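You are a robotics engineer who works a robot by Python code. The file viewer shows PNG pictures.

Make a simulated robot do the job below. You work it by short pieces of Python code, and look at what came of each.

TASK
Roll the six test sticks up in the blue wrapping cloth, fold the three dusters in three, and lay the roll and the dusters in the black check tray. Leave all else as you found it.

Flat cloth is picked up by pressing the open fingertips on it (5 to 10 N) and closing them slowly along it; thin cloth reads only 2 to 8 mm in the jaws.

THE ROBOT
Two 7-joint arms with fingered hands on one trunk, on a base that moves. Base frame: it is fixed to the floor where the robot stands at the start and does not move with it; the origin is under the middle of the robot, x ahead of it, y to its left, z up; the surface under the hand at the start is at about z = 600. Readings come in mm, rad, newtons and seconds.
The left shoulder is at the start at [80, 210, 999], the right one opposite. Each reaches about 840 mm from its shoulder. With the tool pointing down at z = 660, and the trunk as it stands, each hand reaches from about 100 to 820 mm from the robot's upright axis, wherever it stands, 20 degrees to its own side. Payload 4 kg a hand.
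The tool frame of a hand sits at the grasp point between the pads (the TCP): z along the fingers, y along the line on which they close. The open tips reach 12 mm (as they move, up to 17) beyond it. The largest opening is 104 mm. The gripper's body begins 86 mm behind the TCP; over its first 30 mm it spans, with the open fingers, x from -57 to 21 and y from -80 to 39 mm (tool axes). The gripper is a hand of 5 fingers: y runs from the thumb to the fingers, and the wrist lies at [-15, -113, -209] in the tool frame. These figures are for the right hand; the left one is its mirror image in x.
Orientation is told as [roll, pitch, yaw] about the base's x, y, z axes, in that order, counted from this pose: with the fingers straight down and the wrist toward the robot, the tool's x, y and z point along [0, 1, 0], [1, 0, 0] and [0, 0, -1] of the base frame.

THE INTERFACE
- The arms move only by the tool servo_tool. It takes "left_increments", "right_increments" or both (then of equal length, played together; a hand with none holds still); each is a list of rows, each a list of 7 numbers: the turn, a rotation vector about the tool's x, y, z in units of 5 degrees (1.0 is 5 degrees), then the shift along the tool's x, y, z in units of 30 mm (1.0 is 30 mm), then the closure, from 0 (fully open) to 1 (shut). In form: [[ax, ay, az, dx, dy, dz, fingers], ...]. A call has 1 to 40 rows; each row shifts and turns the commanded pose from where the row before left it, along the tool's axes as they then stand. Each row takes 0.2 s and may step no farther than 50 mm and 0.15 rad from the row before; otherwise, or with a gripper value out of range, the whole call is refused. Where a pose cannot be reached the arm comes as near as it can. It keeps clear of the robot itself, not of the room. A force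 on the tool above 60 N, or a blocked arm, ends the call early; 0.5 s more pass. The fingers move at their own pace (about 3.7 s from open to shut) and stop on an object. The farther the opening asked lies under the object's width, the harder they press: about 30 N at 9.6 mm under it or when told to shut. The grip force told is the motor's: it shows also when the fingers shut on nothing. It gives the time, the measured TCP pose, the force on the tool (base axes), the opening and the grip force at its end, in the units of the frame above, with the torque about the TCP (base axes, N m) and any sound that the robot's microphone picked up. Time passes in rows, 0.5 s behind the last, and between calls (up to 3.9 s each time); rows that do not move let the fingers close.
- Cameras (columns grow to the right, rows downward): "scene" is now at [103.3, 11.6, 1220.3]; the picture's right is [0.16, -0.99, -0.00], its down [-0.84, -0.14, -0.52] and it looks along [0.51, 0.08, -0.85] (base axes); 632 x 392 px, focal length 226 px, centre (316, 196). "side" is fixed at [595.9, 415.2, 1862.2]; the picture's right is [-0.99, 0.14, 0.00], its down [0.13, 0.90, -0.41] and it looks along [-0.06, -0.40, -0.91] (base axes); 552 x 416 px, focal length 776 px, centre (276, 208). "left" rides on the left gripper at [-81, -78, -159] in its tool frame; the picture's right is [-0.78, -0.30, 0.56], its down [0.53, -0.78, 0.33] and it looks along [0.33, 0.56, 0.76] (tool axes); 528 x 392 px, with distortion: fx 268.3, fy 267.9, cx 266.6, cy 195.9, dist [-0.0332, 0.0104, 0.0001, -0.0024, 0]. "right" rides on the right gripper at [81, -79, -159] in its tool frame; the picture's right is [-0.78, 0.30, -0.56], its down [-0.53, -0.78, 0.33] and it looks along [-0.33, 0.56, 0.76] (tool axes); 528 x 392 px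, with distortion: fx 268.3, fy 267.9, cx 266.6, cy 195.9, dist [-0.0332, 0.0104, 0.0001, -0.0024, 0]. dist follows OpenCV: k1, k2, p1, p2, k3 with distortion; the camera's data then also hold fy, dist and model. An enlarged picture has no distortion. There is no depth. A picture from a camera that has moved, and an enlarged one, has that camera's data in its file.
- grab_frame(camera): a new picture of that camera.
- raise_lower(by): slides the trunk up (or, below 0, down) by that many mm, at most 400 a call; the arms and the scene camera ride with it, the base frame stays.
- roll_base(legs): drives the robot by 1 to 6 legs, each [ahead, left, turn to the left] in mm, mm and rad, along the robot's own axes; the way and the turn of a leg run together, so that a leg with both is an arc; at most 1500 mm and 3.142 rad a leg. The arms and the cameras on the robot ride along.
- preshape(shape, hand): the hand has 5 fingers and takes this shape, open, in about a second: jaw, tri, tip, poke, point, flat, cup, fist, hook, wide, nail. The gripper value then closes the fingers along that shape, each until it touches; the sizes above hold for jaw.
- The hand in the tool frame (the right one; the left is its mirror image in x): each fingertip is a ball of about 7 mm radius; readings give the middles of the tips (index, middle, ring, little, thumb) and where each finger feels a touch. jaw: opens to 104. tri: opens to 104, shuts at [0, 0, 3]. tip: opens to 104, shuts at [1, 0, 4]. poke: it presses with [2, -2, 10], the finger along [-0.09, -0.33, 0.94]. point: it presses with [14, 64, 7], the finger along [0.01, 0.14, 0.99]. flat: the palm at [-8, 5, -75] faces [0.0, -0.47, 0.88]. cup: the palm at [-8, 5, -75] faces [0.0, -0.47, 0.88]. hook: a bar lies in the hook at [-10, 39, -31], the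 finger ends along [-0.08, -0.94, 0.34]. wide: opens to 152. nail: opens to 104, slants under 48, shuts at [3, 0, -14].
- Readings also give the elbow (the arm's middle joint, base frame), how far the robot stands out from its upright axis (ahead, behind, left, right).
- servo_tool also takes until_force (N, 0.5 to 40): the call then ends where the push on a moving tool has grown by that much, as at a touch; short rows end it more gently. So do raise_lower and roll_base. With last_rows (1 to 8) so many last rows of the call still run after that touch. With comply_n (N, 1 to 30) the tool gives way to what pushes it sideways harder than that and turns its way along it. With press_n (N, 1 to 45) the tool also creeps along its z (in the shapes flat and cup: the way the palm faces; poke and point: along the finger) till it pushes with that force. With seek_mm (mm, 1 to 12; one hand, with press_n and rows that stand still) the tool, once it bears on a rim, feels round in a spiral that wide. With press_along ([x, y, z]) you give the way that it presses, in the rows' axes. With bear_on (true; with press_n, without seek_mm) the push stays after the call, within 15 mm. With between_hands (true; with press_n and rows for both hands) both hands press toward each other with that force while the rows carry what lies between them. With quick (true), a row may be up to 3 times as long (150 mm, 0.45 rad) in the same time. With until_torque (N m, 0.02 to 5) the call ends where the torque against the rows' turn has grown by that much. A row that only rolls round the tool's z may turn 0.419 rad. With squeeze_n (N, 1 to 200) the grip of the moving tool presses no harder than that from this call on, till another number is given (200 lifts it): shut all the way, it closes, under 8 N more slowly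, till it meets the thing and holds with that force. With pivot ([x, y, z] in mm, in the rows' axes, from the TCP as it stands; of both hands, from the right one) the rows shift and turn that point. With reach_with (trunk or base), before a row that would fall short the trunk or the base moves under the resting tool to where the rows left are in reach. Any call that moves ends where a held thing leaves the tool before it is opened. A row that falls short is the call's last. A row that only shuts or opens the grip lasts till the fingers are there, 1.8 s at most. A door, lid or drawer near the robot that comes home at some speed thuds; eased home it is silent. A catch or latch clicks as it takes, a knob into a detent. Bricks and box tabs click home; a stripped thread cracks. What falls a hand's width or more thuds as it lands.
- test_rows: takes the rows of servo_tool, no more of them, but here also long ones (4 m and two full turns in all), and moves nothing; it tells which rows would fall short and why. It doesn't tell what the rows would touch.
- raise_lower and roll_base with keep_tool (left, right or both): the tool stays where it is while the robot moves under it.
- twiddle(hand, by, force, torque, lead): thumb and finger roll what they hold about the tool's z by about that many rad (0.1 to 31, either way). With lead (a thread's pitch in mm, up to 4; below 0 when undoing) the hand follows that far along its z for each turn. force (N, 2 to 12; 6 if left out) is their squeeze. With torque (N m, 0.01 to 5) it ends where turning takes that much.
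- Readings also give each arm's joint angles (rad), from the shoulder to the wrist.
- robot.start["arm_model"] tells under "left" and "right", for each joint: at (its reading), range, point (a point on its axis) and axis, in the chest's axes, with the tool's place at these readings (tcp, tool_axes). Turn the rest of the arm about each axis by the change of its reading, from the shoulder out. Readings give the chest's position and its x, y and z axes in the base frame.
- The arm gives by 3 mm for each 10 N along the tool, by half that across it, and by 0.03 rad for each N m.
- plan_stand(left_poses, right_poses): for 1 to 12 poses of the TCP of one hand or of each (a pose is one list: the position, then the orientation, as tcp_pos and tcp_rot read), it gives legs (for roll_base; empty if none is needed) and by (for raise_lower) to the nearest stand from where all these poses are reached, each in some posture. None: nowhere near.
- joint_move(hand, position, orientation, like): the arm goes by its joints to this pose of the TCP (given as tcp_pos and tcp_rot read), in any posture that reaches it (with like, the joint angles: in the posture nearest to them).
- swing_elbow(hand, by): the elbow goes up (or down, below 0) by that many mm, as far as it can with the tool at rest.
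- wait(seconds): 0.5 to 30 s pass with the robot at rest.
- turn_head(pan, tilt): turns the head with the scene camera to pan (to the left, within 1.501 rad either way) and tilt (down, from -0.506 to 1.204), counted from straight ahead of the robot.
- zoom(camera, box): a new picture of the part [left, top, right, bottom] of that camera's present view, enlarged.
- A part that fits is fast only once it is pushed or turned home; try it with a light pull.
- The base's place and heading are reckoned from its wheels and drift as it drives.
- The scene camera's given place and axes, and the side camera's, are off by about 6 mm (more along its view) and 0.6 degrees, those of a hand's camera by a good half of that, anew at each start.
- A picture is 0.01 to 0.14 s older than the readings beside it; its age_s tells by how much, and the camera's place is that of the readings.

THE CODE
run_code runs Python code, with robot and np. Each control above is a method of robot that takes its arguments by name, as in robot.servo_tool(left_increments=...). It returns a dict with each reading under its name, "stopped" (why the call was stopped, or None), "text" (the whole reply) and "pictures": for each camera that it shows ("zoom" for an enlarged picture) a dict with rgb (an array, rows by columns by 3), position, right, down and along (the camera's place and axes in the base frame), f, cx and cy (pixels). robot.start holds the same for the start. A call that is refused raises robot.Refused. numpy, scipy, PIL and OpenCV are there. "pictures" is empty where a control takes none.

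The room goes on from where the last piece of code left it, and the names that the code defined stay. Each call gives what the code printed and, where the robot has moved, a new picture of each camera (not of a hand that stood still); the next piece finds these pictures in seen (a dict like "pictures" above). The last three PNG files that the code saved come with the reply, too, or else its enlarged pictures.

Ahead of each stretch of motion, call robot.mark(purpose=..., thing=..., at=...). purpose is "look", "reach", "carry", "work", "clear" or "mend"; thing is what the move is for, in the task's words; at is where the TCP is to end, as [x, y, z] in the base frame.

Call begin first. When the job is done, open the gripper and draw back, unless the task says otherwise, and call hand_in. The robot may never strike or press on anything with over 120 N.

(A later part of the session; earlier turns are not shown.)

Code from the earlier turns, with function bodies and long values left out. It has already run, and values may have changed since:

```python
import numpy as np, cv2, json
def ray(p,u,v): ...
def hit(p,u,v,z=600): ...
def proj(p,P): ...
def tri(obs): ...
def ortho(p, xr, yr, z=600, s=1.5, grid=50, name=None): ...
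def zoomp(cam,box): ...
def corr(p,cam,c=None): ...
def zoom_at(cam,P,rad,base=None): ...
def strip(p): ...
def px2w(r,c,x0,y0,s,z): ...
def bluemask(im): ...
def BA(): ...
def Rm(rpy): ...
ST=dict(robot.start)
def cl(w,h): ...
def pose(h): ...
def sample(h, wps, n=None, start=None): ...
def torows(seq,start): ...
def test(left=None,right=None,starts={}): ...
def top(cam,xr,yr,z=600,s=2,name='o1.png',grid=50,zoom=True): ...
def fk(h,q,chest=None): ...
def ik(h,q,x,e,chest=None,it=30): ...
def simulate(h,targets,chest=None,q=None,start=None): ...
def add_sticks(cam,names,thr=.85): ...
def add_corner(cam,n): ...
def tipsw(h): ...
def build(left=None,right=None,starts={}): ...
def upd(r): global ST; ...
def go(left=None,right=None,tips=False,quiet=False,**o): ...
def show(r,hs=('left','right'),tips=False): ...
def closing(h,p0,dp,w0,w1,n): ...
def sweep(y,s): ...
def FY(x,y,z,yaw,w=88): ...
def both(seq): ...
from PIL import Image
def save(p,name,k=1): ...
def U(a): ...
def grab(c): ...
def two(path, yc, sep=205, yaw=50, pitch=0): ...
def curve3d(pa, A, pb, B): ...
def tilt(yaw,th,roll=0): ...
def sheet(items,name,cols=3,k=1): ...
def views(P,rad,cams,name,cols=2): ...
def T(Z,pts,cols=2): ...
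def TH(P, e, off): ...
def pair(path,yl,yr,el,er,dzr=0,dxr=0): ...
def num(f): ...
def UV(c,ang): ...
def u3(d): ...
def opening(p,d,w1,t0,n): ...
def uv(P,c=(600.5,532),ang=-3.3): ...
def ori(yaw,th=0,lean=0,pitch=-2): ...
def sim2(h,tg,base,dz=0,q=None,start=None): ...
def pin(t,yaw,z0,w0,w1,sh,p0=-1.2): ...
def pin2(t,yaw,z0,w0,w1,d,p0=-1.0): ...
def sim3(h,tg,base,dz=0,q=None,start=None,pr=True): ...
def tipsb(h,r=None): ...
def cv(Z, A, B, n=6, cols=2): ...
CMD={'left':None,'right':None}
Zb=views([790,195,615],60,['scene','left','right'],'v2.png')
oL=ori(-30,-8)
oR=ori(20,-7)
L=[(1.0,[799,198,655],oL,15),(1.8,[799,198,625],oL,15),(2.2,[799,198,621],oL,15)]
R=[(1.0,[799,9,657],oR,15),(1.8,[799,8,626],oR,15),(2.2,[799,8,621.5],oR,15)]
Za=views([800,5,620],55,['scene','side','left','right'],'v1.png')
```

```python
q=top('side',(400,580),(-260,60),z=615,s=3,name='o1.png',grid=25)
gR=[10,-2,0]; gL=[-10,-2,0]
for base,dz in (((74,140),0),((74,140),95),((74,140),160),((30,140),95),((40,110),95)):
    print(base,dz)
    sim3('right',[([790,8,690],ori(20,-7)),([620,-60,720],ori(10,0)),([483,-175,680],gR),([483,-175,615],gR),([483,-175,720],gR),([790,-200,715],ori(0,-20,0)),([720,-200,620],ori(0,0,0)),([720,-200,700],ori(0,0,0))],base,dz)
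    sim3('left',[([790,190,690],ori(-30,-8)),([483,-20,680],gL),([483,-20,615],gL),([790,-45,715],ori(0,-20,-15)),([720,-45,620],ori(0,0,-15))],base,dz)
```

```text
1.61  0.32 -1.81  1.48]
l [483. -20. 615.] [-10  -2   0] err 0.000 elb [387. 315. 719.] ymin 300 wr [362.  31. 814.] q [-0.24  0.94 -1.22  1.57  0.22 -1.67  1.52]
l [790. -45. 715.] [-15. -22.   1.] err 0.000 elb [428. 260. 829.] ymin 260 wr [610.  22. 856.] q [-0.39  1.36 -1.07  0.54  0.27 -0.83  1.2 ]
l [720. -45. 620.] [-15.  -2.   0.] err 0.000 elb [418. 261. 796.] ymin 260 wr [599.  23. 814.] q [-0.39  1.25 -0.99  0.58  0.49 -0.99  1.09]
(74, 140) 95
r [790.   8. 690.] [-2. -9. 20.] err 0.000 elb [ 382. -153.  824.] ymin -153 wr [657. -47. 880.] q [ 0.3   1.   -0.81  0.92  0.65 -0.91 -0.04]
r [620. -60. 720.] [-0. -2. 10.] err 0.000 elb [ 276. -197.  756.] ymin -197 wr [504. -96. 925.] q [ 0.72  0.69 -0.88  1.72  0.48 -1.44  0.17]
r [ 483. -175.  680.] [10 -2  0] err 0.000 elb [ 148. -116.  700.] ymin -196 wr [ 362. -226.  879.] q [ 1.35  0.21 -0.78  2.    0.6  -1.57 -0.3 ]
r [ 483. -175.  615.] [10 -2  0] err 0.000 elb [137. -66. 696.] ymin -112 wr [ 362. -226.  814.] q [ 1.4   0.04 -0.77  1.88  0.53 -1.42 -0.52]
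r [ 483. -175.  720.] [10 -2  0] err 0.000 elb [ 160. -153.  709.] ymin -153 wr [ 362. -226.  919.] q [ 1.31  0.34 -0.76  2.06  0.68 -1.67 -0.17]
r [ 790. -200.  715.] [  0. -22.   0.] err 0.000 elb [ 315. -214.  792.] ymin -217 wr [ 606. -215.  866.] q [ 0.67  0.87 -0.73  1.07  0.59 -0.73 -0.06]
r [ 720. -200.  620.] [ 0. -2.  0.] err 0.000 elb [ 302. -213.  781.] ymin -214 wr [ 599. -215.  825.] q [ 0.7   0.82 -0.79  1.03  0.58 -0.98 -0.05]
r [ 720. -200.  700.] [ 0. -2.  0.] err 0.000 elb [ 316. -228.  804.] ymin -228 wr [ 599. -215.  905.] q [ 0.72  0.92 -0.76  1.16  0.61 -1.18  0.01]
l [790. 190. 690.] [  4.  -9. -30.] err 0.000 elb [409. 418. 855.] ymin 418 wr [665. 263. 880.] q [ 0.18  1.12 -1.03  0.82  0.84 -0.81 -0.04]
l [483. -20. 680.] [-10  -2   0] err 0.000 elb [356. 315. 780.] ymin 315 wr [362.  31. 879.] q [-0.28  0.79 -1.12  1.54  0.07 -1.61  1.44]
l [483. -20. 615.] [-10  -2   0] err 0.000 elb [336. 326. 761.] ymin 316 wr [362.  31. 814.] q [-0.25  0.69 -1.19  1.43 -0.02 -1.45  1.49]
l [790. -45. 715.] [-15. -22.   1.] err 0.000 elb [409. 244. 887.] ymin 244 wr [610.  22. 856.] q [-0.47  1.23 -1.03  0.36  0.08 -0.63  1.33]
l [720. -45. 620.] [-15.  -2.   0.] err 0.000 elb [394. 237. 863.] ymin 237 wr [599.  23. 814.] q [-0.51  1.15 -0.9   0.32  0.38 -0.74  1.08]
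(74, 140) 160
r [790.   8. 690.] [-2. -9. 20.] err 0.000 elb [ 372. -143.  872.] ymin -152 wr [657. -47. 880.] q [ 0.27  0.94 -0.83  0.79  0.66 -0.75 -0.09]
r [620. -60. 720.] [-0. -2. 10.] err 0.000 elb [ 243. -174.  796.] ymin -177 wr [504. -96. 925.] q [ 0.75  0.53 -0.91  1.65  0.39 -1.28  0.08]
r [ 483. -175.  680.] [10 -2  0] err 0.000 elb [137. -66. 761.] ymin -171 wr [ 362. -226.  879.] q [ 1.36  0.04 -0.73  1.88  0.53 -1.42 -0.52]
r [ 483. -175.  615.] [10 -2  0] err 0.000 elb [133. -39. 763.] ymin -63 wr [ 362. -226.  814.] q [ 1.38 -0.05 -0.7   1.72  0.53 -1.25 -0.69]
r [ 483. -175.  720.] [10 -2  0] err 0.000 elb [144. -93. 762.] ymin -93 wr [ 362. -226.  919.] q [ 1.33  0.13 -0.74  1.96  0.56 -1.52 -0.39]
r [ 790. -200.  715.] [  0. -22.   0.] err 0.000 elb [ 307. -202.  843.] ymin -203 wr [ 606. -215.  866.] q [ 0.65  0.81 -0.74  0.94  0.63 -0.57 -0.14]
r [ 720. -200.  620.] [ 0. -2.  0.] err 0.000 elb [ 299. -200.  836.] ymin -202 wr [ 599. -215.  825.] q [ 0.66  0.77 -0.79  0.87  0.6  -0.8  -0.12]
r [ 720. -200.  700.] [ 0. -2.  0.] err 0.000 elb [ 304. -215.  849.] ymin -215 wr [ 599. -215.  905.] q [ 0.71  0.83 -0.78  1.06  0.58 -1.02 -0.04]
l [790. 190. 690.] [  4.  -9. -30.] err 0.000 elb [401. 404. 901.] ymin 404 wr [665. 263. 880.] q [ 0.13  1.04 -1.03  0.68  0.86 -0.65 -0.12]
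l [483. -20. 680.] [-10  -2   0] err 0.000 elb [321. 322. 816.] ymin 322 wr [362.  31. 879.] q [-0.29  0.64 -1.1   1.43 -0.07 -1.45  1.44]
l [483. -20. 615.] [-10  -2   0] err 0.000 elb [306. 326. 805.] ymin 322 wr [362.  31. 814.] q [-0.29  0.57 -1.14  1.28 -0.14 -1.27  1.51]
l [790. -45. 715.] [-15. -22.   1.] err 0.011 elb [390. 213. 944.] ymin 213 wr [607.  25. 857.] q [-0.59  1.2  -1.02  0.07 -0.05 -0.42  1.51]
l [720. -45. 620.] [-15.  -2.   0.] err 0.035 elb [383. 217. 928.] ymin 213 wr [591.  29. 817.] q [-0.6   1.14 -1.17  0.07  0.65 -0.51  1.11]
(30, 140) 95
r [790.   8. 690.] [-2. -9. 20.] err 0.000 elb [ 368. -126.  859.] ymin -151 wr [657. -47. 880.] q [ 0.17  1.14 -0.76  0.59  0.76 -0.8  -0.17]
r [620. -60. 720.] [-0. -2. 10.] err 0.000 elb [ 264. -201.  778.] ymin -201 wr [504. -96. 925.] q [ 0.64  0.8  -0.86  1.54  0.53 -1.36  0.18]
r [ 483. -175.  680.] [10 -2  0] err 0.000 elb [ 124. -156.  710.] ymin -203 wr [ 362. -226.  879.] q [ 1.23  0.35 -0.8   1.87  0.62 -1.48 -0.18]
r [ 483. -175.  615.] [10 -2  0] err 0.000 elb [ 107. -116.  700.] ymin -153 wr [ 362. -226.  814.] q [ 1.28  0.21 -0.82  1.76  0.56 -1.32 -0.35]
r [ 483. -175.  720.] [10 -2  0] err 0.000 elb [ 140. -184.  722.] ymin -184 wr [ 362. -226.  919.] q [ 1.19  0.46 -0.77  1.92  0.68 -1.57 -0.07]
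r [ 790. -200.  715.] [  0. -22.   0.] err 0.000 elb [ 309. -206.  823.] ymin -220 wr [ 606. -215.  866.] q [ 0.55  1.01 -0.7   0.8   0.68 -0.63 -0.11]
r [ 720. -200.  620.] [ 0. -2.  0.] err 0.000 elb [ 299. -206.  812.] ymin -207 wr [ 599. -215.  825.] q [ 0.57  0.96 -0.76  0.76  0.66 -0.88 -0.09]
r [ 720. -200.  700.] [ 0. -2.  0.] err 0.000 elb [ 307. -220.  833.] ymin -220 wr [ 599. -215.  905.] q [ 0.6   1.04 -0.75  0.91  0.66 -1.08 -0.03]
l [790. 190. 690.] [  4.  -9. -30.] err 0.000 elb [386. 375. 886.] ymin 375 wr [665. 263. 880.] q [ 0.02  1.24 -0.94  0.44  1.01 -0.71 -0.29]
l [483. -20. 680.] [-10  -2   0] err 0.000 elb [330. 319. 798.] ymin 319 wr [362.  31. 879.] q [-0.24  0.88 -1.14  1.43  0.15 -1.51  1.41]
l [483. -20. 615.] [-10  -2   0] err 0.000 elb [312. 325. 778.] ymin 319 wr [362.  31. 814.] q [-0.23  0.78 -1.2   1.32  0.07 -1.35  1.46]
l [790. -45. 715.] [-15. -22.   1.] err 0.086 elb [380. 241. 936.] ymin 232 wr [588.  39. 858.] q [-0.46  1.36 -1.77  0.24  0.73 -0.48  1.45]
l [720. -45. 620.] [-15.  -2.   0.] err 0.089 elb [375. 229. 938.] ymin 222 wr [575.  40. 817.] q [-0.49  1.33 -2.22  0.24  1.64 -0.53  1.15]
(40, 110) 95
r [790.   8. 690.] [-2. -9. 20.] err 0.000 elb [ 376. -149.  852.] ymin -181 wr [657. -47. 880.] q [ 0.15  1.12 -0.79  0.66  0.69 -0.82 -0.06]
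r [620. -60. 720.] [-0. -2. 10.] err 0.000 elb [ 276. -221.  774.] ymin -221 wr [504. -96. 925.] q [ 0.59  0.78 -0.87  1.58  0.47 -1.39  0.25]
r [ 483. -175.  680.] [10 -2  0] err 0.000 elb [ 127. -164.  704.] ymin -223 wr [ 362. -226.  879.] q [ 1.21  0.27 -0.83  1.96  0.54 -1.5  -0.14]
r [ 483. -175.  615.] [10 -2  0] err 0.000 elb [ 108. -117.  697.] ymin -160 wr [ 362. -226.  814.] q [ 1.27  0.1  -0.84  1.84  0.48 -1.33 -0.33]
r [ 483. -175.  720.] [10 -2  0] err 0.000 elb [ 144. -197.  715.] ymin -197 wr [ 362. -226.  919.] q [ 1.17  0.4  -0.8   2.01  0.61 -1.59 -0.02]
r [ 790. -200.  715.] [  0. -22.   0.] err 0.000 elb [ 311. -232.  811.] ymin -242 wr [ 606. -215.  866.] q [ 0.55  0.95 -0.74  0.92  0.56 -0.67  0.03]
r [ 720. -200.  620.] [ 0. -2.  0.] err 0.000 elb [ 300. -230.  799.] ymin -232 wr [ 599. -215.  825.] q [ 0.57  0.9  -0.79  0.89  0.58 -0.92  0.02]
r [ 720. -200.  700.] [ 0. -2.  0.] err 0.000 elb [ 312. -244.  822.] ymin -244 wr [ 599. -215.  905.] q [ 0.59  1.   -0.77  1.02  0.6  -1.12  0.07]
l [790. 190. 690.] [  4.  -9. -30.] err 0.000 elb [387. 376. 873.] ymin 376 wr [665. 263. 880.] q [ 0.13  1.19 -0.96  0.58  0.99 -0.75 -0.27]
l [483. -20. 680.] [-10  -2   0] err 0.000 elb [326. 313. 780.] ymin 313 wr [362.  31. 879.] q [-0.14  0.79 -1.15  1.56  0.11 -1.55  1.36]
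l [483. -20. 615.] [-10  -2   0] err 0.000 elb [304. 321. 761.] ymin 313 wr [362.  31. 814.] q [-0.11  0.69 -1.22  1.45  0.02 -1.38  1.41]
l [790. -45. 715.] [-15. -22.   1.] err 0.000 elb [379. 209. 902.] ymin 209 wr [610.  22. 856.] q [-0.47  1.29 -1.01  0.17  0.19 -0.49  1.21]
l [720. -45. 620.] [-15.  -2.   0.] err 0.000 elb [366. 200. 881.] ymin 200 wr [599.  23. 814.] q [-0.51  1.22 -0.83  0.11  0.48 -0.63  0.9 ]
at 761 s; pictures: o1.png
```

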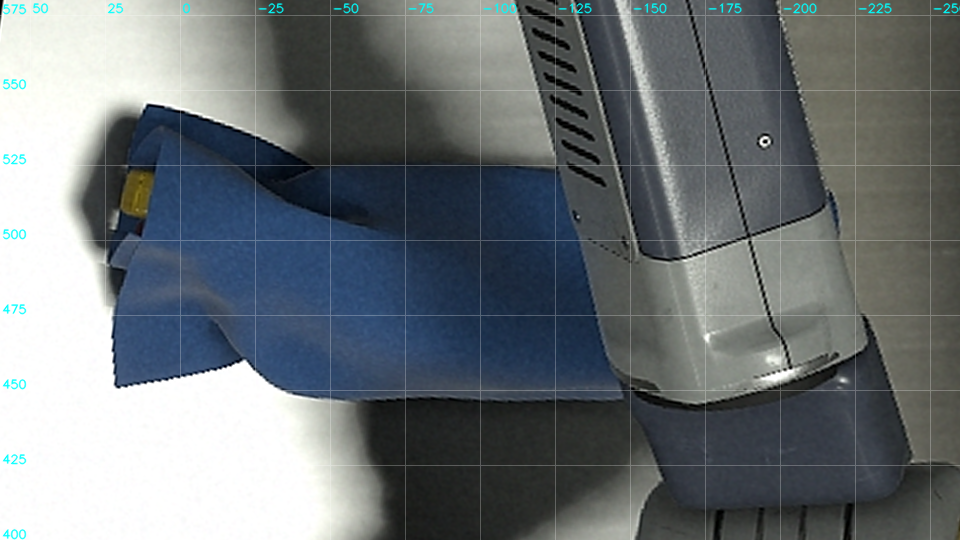

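```python
gR=ori(0,0,2); gL=ori(0,0,-18)
for base,dz in (((74,140),0),((74,140),55)):
    print(base,dz)
    sim3('right',[([790,8,690],ori(20,-7)),([620,-60,720],ori(10,0)),([483,-175,680],gR),([483,-175,615],gR),([483,-175,700],gR),([640,-190,715],ori(0,-8,2)),([790,-200,700],ori(0,-18,2)),([725,-200,620],ori(0,4,2)),([725,-200,700],ori(0,0,2)),([600,-100,760],ori(0,0,0))],base,dz)
    sim3('left',[([790,190,690],ori(-30,-8)),([483,-20,680],gL),([483,-20,615],gL),([790,-45,700],ori(0,-18,-18)),([720,-45,620],ori(0,4,-18))],base,dz)
def campos(h,p,e): return np.array(p)+Rm(np.radians(e))@np.array([81 if h=='right' else -81,-79,-159])
print(campos('right',[483,-175,615],gR),campos('left',[483,-20,615],gL))
print(campos('right',[483,-175,615],[10,-2,0]),campos('left',[483,-20,615],[-10,-2,0]))
```

```text
(74, 140) 0
r [790.   8. 690.] [-2. -9. 20.] err 0.000 elb [ 403. -161.  767.] ymin -161 wr [657. -47. 880.] q [ 0.31  1.15 -0.78  1.    0.7  -1.11  0.01]
r [620. -60. 720.] [-0. -2. 10.] err 0.000 elb [ 329. -222.  716.] ymin -222 wr [504. -96. 925.] q [ 0.66  0.95 -0.79  1.75  0.65 -1.65  0.28]
r [ 483. -175.  680.] [ 2. -2. -0.] err 0.000 elb [ 189. -208.  639.] ymin -231 wr [ 362. -197.  884.] q [ 1.22  0.56 -0.77  2.16  0.66 -1.79  0.03]
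r [ 483. -175.  615.] [ 2. -2. -0.] err 0.000 elb [ 154. -141.  610.] ymin -204 wr [ 362. -197.  819.] q [ 1.33  0.29 -0.87  2.11  0.5  -1.62 -0.2 ]
r [ 483. -175.  700.] [ 2. -2. -0.] err 0.000 elb [ 202. -226.  652.] ymin -226 wr [ 362. -197.  904.] q [ 1.18  0.64 -0.73  2.16  0.72 -1.84  0.09]
r [ 640. -190.  715.] [  2. -10.  -0.] err 0.000 elb [ 275. -246.  695.] ymin -246 wr [ 492. -212.  901.] q [ 0.91  0.86 -0.7   1.68  0.66 -1.45  0.09]
r [ 790. -200.  700.] [  2. -20.  -0.] err 0.000 elb [ 339. -228.  731.] ymin -246 wr [ 612. -222.  857.] q [ 0.66  1.02 -0.67  1.11  0.66 -0.95 -0.02]
r [ 725. -200.  620.] [ 2.  2. -0.] err 0.000 elb [ 336. -230.  730.] ymin -231 wr [ 619. -222.  832.] q [ 0.67  1.01 -0.74  1.06  0.67 -1.25  0.  ]
r [ 725. -200.  700.] [ 2. -2. -0.] err 0.000 elb [ 345. -243.  754.] ymin -243 wr [ 604. -222.  904.] q [ 0.69  1.11 -0.69  1.17  0.71 -1.36  0.04]
r [ 600. -100.  760.] [ 0. -2.  0.] err 0.000 elb [ 331. -241.  736.] ymin -245 wr [ 479. -115.  965.] q [ 0.72  1.04 -0.74  1.82  0.65 -1.81  0.41]
l [790. 190. 690.] [  4.  -9. -30.] err 0.000 elb [425. 426. 800.] ymin 421 wr [665. 263. 880.] q [ 0.2   1.27 -0.99  0.9   0.88 -1.    0.  ]
l [483. -20. 680.] [-18.  -2.   1.] err 0.000 elb [395. 320. 728.] ymin 320 wr [362.  58. 870.] q [-0.21  0.99 -1.11  1.7   0.27 -1.72  1.52]
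l [483. -20. 615.] [-18.  -2.   1.] err 0.000 elb [373. 339. 699.] ymin 322 wr [362.  58. 805.] q [-0.15  0.85 -1.22  1.66  0.16 -1.57  1.56]
l [790. -45. 700.] [-18. -20.   1.] err 0.000 elb [427. 265. 820.] ymin 265 wr [616.  32. 844.] q [-0.37  1.33 -1.05  0.54  0.31 -0.78  1.19]
l [720. -45. 620.] [-18.   2.   1.] err 0.000 elb [419. 261. 799.] ymin 261 wr [613.  33. 818.] q [-0.39  1.26 -0.94  0.53  0.57 -0.99  1.03]
(74, 140) 55
r [790.   8. 690.] [-2. -9. 20.] err 0.000 elb [ 390. -157.  798.] ymin -157 wr [657. -47. 880.] q [ 0.31  1.06 -0.8   0.97  0.66 -1.   -0.01]
r [620. -60. 720.] [-0. -2. 10.] err 0.000 elb [ 299. -209.  737.] ymin -209 wr [504. -96. 925.] q [ 0.7   0.79 -0.85  1.75  0.55 -1.54  0.22]
r [ 483. -175.  680.] [ 2. -2. -0.] err 0.000 elb [ 158. -151.  668.] ymin -211 wr [ 362. -197.  884.] q [ 1.31  0.33 -0.85  2.12  0.52 -1.65 -0.16]
r [ 483. -175.  615.] [ 2. -2. -0.] err 0.000 elb [138. -81. 657.] ymin -146 wr [ 362. -197.  819.] q [ 1.4   0.08 -0.88  2.03  0.4  -1.47 -0.4 ]
r [ 483. -175.  700.] [ 2. -2. -0.] err 0.000 elb [ 168. -173.  676.] ymin -173 wr [ 362. -197.  904.] q [ 1.28  0.41 -0.83  2.14  0.57 -1.7  -0.09]
r [ 640. -190.  715.] [  2. -10.  -0.] err 0.000 elb [ 250. -228.  723.] ymin -228 wr [ 492. -212.  901.] q [ 0.95  0.73 -0.77  1.66  0.6  -1.33  0.03]
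r [ 790. -200.  700.] [  2. -20.  -0.] err 0.000 elb [ 325. -221.  766.] ymin -229 wr [ 612. -222.  857.] q [ 0.67  0.94 -0.71  1.07  0.65 -0.83 -0.06]
r [ 725. -200.  620.] [ 2.  2. -0.] err 0.000 elb [ 325. -223.  768.] ymin -223 wr [ 619. -222.  832.] q [ 0.67  0.94 -0.77  1.    0.66 -1.12 -0.03]
r [ 725. -200.  700.] [ 2. -2. -0.] err 0.000 elb [ 329. -237.  784.] ymin -237 wr [ 604. -222.  904.] q [ 0.71  1.01 -0.74  1.15  0.68 -1.25  0.02]
r [ 600. -100.  760.] [ 0. -2.  0.] err 0.000 elb [ 300. -231.  753.] ymin -237 wr [ 479. -115.  965.] q [ 0.77  0.87 -0.82  1.84  0.55 -1.69  0.37]
l [790. 190. 690.] [  4.  -9. -30.] err 0.000 elb [416. 423. 831.] ymin 421 wr [665. 263. 880.] q [ 0.19  1.17 -1.01  0.87  0.85 -0.89 -0.02]
l [483. -20. 680.] [-18.  -2.   1.] err 0.000 elb [363. 330. 744.] ymin 330 wr [362.  58. 870.] q [-0.19  0.81 -1.13  1.67  0.12 -1.6   1.49]
l [483. -20. 615.] [-18.  -2.   1.] err 0.000 elb [339. 345. 721.] ymin 332 wr [362.  58. 805.] q [-0.15  0.69 -1.22  1.58  0.02 -1.43  1.53]
l [790. -45. 700.] [-18. -20.   1.] err 0.000 elb [417. 257. 853.] ymin 257 wr [616.  32. 844.] q [-0.41  1.25 -1.03  0.45  0.21 -0.67  1.25]
l [720. -45. 620.] [-18.   2.   1.] err 0.000 elb [407. 251. 835.] ymin 251 wr [613.  33. 818.] q [-0.44  1.2  -0.9   0.42  0.52 -0.85  1.01]
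[398.5355585  -99.45082973 773.87441894] [398.4967191  -48.78835431 788.532205  ]
[ 398.09252782 -122.84063226  782.78891955] [398.09252782 -72.15936774 782.78891955]
at 761 s; pictures: none, as the robot has not moved
```

```python
robot.mark(purpose='reach',thing='roll of test sticks',at=[484,-175,680])
r=upd(robot.raise_lower(by=80)); CMD={'left':None,'right':None}; show(r)
Zt=views([770,100,615],140,['scene','side','left','right'],'v1.png')
gR=ori(3,0,2); gL=ori(-5,0,-17)
L=[(1.4,[630,100,720],ori(-18,-4,-8),50),(3.0,[487,-22,685],gL,78)]
R=[(1.4,[630,-80,720],ori(12,-3,0),50),(3.0,[485,-176,685],gR,78)]
t=test(L,R,CMD)
sim3('right',[(w[1],w[2]) for w in R],ST['robot x, y, heading'])
```

```text
t 762.4 stopped None
  left [799.2, 197.8, 700.2] [  4.1  -8.6 -30.5]  F [0.0, -0.9, 0.9] w 14.6 gf 0.1 touch None
  right [799.7, 7.6, 700.1] [-2.5 -8.5 20.1]  F [-2.4, 1.4, -0.3] w 16.5 gf 0.1 touch None
every row is in reach
left fingertips at the last pose, as now bent (base frame): [[500.0, -32.0, 685.0], [503.0, -16.0, 680.0], [480.0, 19.0, 730.0], [480.0, 32.0, 733.0], [471.0, -22.0, 681.0]]
right fingertips at the last pose, as now bent (base frame): [[499.0, -166.0, 682.0], [499.0, -184.0, 681.0], [477.0, -203.0, 740.0], [476.0, -215.0, 746.0], [470.0, -177.0, 682.0]]
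r [630. -80. 720.] [-1. -5. 12.] err 0.000 elb [ 275. -208.  746.] ymin -208 wr [ 505. -120.  919.] q [ 0.78  0.72 -0.86  1.72  0.55 -1.4   0.09]
r [ 485. -176.  685.] [ 2. -2.  3.] err 0.000 elb [ 152. -136.  688.] ymin -208 wr [ 365. -204.  889.] q [ 1.34  0.27 -0.86  2.08  0.53 -1.6  -0.28]
at 762 s; pictures: scene, right, left, side, v1.png
```

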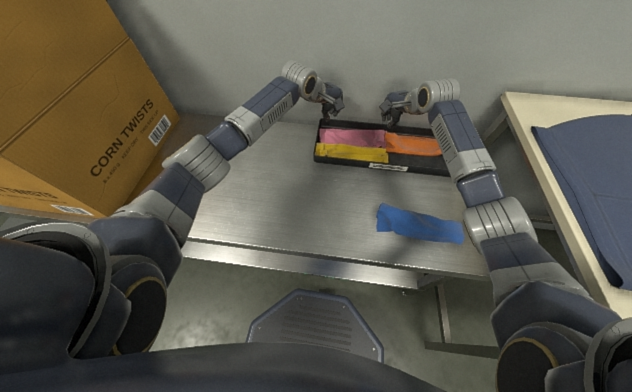

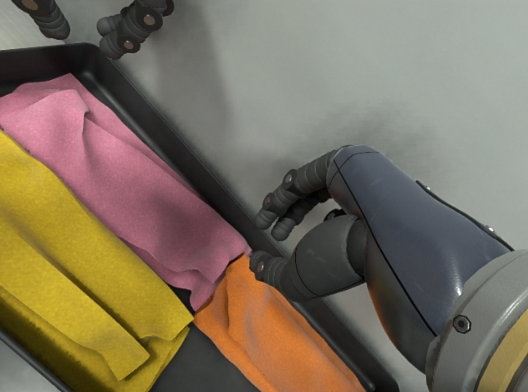

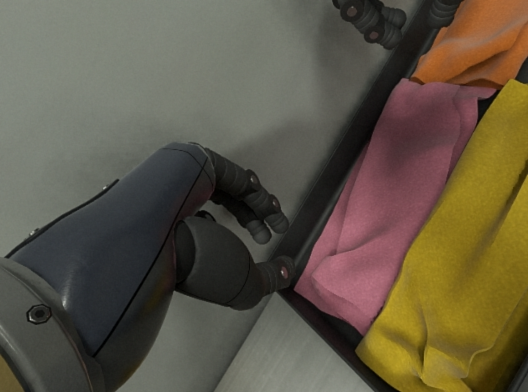

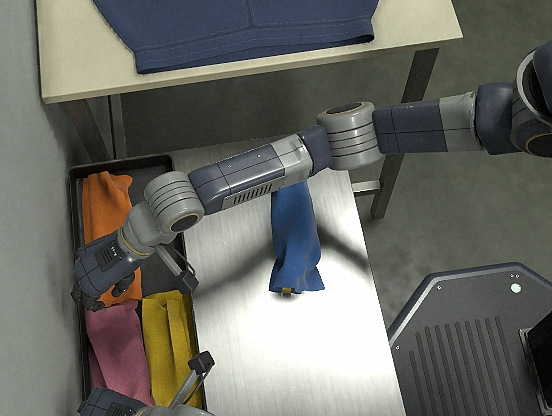

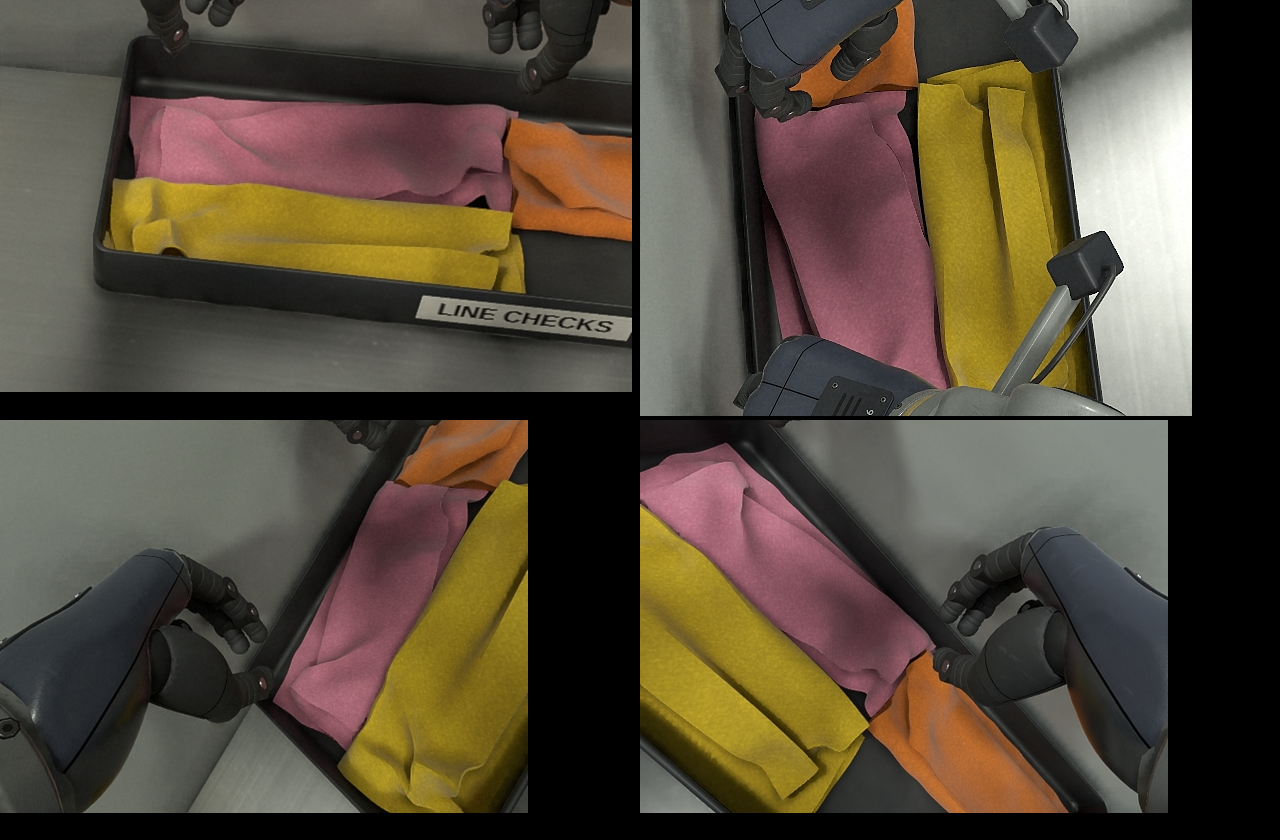

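```python
r=go(L,R,tips=True)
Z=views([487,-100,618],135,['scene','side','left','right'],'v1.png')
Zl=views([495,0,618],55,['scene','side','left','right'],'v2.png')
Zr=views([483,-195,618],55,['scene','side','left','right'],'v3.png')
```

```text
t 765.9 stopped None
  left [487.1, -22.3, 685.8] [-17.   -3.9  -4.2] err [ 0.1 -0.3  0.8] F [-0.3, -1.2, -0.1] w 78.6 gf 0.0 touch None
   tips [[-7.8, 46.0, 4.3], [-0.1, -46.8, 3.4]] j [-0.161, 0.759, -1.152, 1.653, 0.079, -1.494, 1.4] elb [351.0, 340.0, 758.0]
  right [483.9, -176.3, 685.2] [ 2.  -2.3  3.1] err [-1.1 -0.3  0.2] F [-0.4, 1.0, 1.5] w 76.4 gf 0.1 touch None
   tips [[9.5, 47.3, 4.0], [-0.7, -47.6, 2.5]] j [1.316, 0.255, -0.82, 2.082, 0.524, -1.607, -0.3] elb [152.0, -130.0, 688.0]
at 766 s; pictures: scene, right, left, side, v1.png, v2.png, v3.png
```

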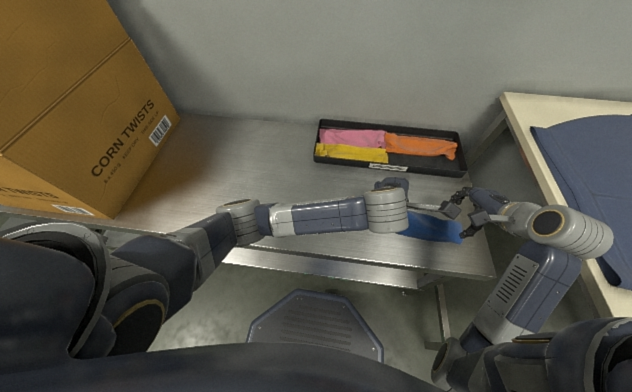

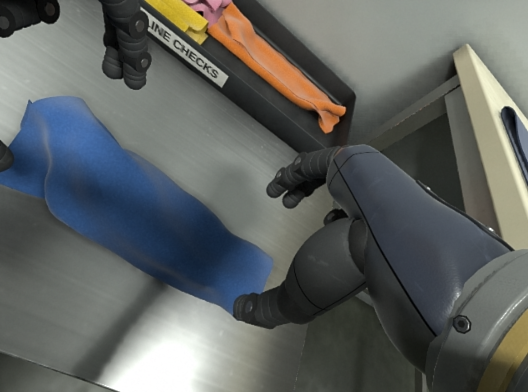

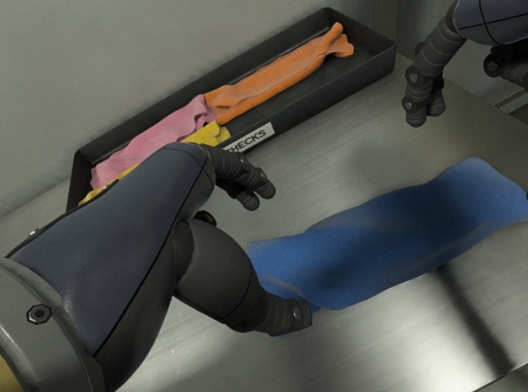

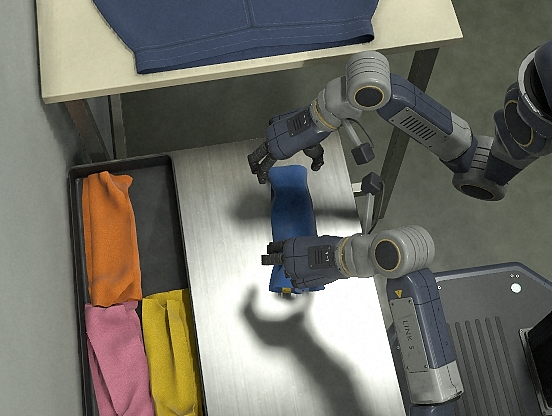

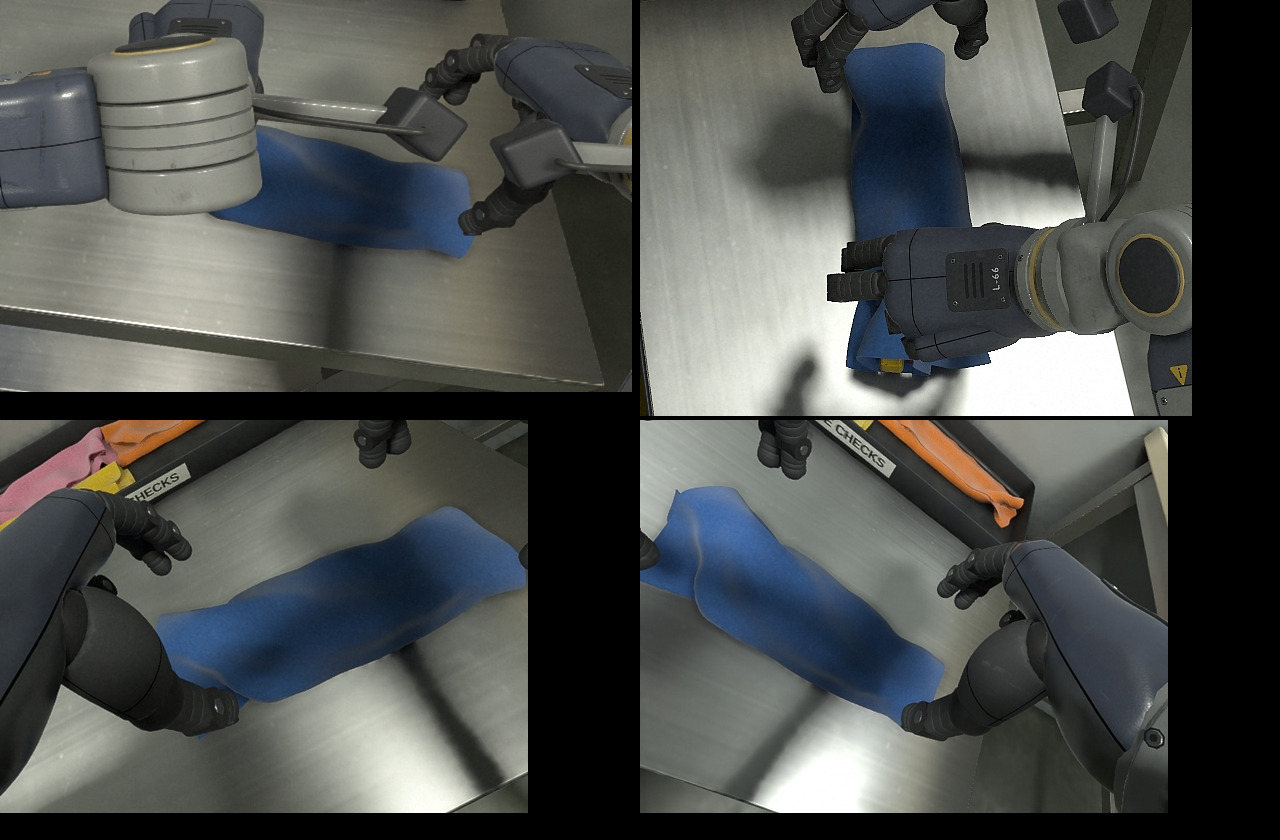

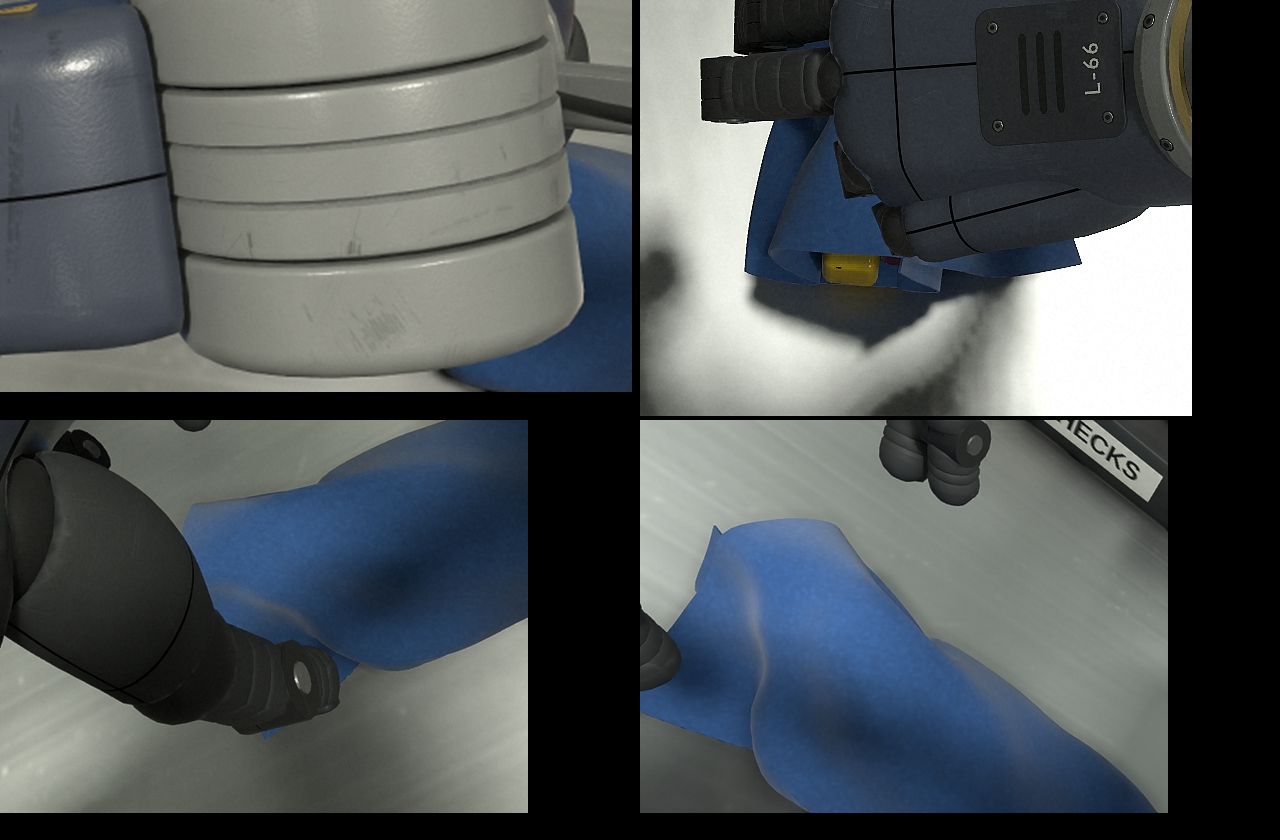

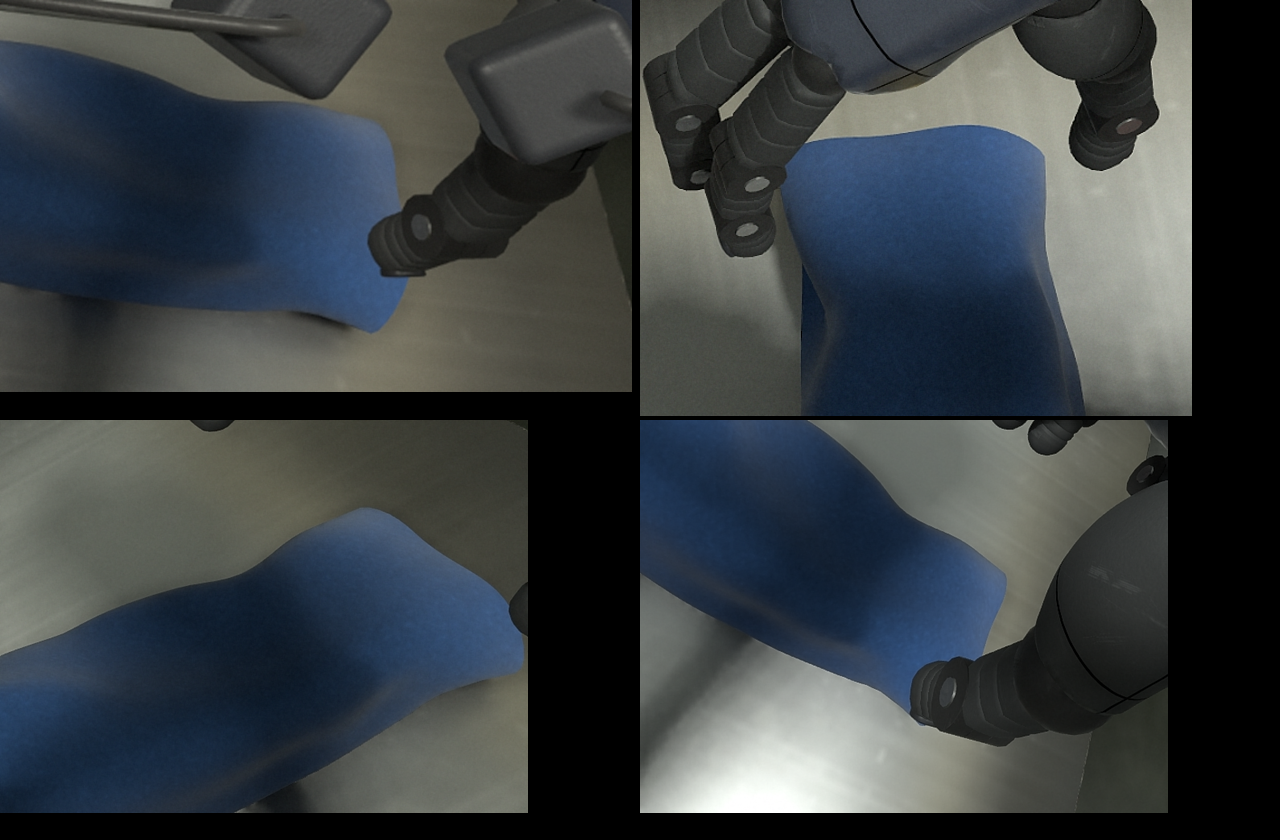

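```python
P0=robot.start['pictures']
print(P0.keys())
save(P0['side'],'s0.png',2); save(P0['scene'],'s1.png',2)
import os; print(sorted(os.listdir('.'))[:80])
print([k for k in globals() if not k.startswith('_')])
```

```text
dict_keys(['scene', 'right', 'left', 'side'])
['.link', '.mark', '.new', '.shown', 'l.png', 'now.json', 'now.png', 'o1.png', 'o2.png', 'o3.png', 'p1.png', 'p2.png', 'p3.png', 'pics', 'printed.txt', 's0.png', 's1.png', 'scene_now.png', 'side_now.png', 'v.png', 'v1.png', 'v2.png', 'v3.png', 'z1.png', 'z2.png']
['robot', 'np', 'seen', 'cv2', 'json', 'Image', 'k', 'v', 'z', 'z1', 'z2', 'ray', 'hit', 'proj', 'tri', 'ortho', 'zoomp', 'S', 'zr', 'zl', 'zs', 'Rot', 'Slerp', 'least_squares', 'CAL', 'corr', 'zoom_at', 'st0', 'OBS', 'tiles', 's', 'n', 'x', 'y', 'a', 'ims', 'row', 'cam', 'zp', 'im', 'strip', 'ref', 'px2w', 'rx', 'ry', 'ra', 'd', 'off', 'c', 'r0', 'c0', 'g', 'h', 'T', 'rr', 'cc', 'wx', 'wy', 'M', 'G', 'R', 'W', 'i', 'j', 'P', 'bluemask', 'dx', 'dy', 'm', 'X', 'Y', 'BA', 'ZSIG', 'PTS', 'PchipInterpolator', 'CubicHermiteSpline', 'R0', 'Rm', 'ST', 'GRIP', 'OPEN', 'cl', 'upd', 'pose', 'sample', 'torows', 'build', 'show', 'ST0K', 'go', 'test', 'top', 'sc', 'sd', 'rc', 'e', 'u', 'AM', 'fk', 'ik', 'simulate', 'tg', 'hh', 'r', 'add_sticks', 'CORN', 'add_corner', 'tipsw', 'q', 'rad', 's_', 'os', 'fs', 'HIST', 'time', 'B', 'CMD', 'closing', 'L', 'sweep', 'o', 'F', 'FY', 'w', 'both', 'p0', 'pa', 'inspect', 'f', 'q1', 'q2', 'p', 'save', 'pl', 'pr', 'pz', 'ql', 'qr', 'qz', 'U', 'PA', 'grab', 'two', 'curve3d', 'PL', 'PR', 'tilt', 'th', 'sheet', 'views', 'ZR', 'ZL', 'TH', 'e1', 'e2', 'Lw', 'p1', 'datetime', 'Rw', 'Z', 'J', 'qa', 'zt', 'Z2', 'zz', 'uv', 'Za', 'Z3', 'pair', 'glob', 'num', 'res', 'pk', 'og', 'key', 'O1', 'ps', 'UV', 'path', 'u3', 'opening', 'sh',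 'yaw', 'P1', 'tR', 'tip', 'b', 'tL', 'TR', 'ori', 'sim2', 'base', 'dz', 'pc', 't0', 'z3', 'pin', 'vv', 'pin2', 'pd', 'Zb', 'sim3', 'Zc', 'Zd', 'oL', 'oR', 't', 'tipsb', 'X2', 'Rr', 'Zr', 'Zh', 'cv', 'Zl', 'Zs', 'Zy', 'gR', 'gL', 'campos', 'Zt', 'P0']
at 766 s; pictures: s0.png, s1.png
```

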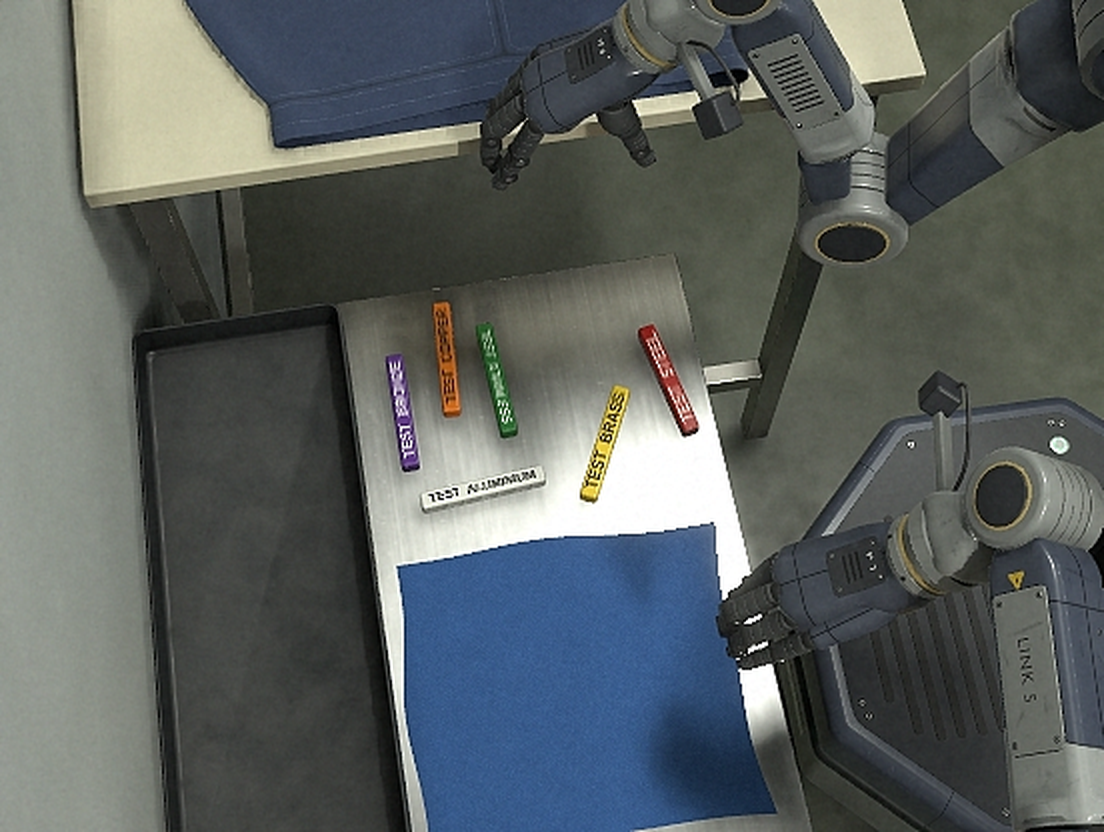

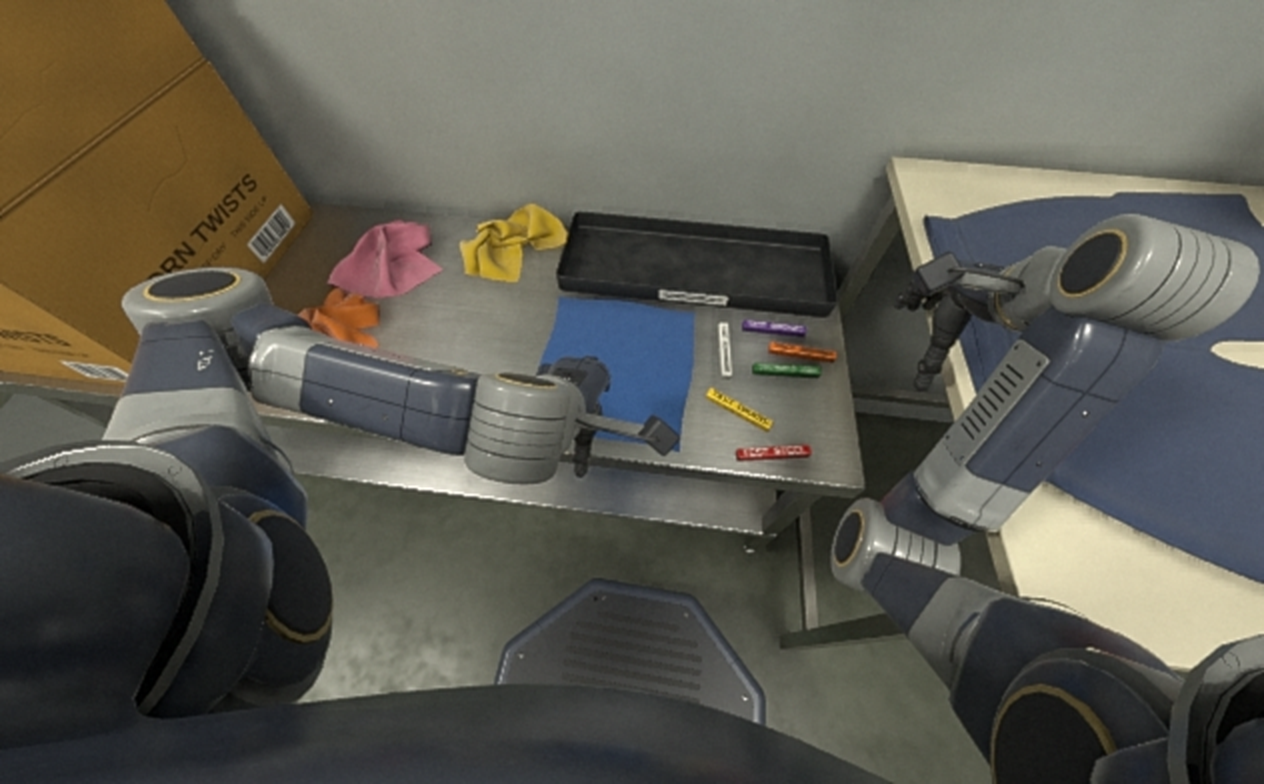

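```python
fs=sorted(os.listdir('pics'),key=lambda s:os.path.getmtime('pics/'+s))
print(len(fs)); print([f for f in fs if 'side' in f and f.endswith('png')][:400])
```

```text
4666
['137_side.png', '1420_side.png', '1562_side.png', '392_side.png', '353_side.png', '106_side.png', '178_side.png', '1414_side.png', '1611_side.png', '1666_side.png', '270_side.png', '448_side.png', '1176_side.png', '1884_side.png', '794_side.png', '247_side.png', '111_side.png', '1373_side.png', '756_side.png', '1838_side.png', '100_side.png', '1940_side.png', '1558_side.png', '259_side.png', '566_side.png', '824_side.png', '1264_side.png', '454_side.png', '041_side.png', '999_side.png', '560_side.png', '322_side.png', '1552_side.png', '1087_side.png', '1795_side.png', '342_side.png', '961_side.png', '1320_side.png', '567_side.png', '1644_side.png', '1233_side.png', '365_side.png', '123_side.png', '159_side.png', '1690_side.png', '1213_side.png', '1343_side.png', '140_side.png', '1536_side.png', '468_side.png', '150_side.png', '937_side.png', '1426_side.png', '295_side.png', '1812_side.png', '1411_side.png', '091_side.png', '189_side.png', '1628_side.png', '1193_side.png', '1447_side.png', '442_side.png', '766_side.png', '623_side.png', '151_side.png', '534_side.png', '1828_side.png', '605_side.png', '1438_side.png', '1804_side.png', '174_side.png', '906_side.png', '1478_side.png', '227_side.png', '1104_side.png', '495_side.png', '180_side.png', '729_side.png', '874_side.png', '1472_side.png', '1615_side.png', '516_side.png', '812_side.png', '2010_side.png', '621_side.png', '863_side.png', '1780_side.png', '148_side.png', '1125_side.png', '881_side.png', '1334_side.png', '080_side.png', '946_side.png', '991_side.png', '528_side.png', '469_side.png', '1859_side.png', '1867_side.png', '1849_side.png',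 '854_side.png', '1605_side.png', '399_side.png', '156_side.png', '1337_side.png', '393_side.png', '1936_side.png', '1581_side.png', '1285_side.png', '842_side.png', '277_side.png', '328_side.png', '126_side.png', '1401_side.png', '409_side.png', '050_side.png', '1754_side.png', '1506_side.png', '194_side.png', '583_side.png', '1661_side.png', '1892_side.png', '356_side.png', '1061_side.png', '196_side.png', '131_side.png', '1724_side.png', '1482_side.png', '929_side.png', '124_side.png', '1444_side.png', '313_side.png', '1201_side.png', '046_side.png', '1878_side.png', '1462_side.png', '382_side.png', '1872_side.png', '1185_side.png', '1526_side.png', '1704_side.png', '997_side.png', '1684_side.png', '310_side.png', '1512_side.png', '784_side.png', '1731_side.png', '001_side.png', '1996_side.png', '1150_side.png', '971_side.png', '375_side.png', '408_side.png', '388_side.png', '690_side.png', '096_side.png', '536_side.png', '655_side.png', '1263_side.png', '1134_side.png', '1303_side.png', '1906_side.png', '098_side.png', '1745_side.png', '1496_side.png', '1984_side.png', '786_side.png', '094_side.png', '334_side.png', '920_side.png', '167_side.png', '1896_side.png', '133_side.png', '135_side.png', '280_side.png', '800_side.png', '904_side.png', '1790_side.png', '253_side.png', '444_side.png', '953_side.png', '1021_side.png', '1880_side.png', '1112_side.png', '1542_side.png', '1579_side.png', '289_side.png', '1770_side.png', '868_side.png', '1295_side.png', '419_side.png', '109_side.png', '1568_side.png', '926_side.png', '1623_side.png', '203_side.png', '073_side.png', '1636_side.png', '1379_side.png', '1324_side.png', '1053_side.png', '172_side.png', '1585_side.png', '1591_side.png', '1015_side.png', '1223_side.png', '1784_side.png', '711_side.png', '1652_side.png', '244_side.png',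 '1268_side.png', '1243_side.png', '680_side.png', '114_side.png', '319_side.png', '1988_side.png', '169_side.png', '1488_side.png', '1625_side.png', '1912_side.png', '1924_side.png', '1739_side.png', '1434_side.png', '1952_side.png', '1276_side.png', '1353_side.png', '089_side.png', '1458_side.png', '1972_side.png', '272_side.png', '464_side.png', '233_side.png', '1916_side.png', '659_side.png', '187_side.png', '1502_side.png', '1595_side.png', '1253_side.png', '291_side.png', '346_side.png', '480_side.png', '1067_side.png', '1009_side.png', '201_side.png', '952_side.png', '367_side.png', '144_side.png', '686_side.png', '384_side.png', '207_side.png', '1845_side.png', '1035_side.png', '1844_side.png', '647_side.png', '427_side.png', '431_side.png', '1601_side.png', '1027_side.png', '082_side.png', '581_side.png', '074_side.png', '1369_side.png', '1359_side.png', '631_side.png', '639_side.png', '222_side.png', '520_side.png', '979_side.png', '892_side.png', '332_side.png', '1902_side.png', '2004_side.png', '1011_side.png', '116_side.png', '162_side.png', '1416_side.png', '982_side.png', '1712_side.png', '977_side.png', '284_side.png', '1728_side.png', '1079_side.png', '549_side.png', '1546_side.png', '1391_side.png', '039_side.png', '792_side.png', '423_side.png', '1095_side.png', '613_side.png', '104_side.png', '1847_side.png', '349_side.png', '1801_side.png', '668_side.png', '1965_side.png', '397_side.png', '1383_side.png', '326_side.png', '850_side.png', '1890_side.png', '243_side.png', '499_side.png', '1311_side.png', '1573_side.png', '737_side.png', '216_side.png', '1716_side.png', '1395_side.png', '1363_side.png', '1971_side.png', '1679_side.png', '900_side.png', '303_side.png', '164_side.png', '770_side.png', '1405_side.png', '1167_side.png', '360_side.png', '1865_side.png',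 '212_side.png', '1532_side.png', '589_side.png', '339_side.png', '184_side.png', '521_side.png', '1694_side.png', '1332_side.png', '1954_side.png', '1142_side.png', '000_side.png', '266_side.png', '743_side.png', '1659_side.png', '182_side.png', '542_side.png', '1468_side.png', '1516_side.png', '911_side.png', '1003_side.png', '1977_side.png', '297_side.png', '1522_side.png']
at 766 s; pictures: none, as the robot has not moved
```

```python
from PIL import ImageDraw
sc_=sorted([f for f in os.listdir('pics') if f.endswith('_scene.png')],key=lambda s:int(s.split('_')[0]))
sc_=[f for f in sc_ if 150<int(f.split('_')[0])<800]
print(len(sc_))
sel=sc_[::max(1,len(sc_)//24)][:24]
W=Image.new('RGB',(6*260,4*200))
for i,f in enumerate(sel):
    im=Image.open('pics/'+f).convert('RGB').crop((190,90,480,310)).resize((260,200),Image.LANCZOS)
    ImageDraw.Draw(im).text((3,3),f,fill=(255,255,0)); W.paste(im,(i%6*260,i//6*200))
W.save('v1.png')
```

```text
146
at 766 s; pictures: v1.png
```

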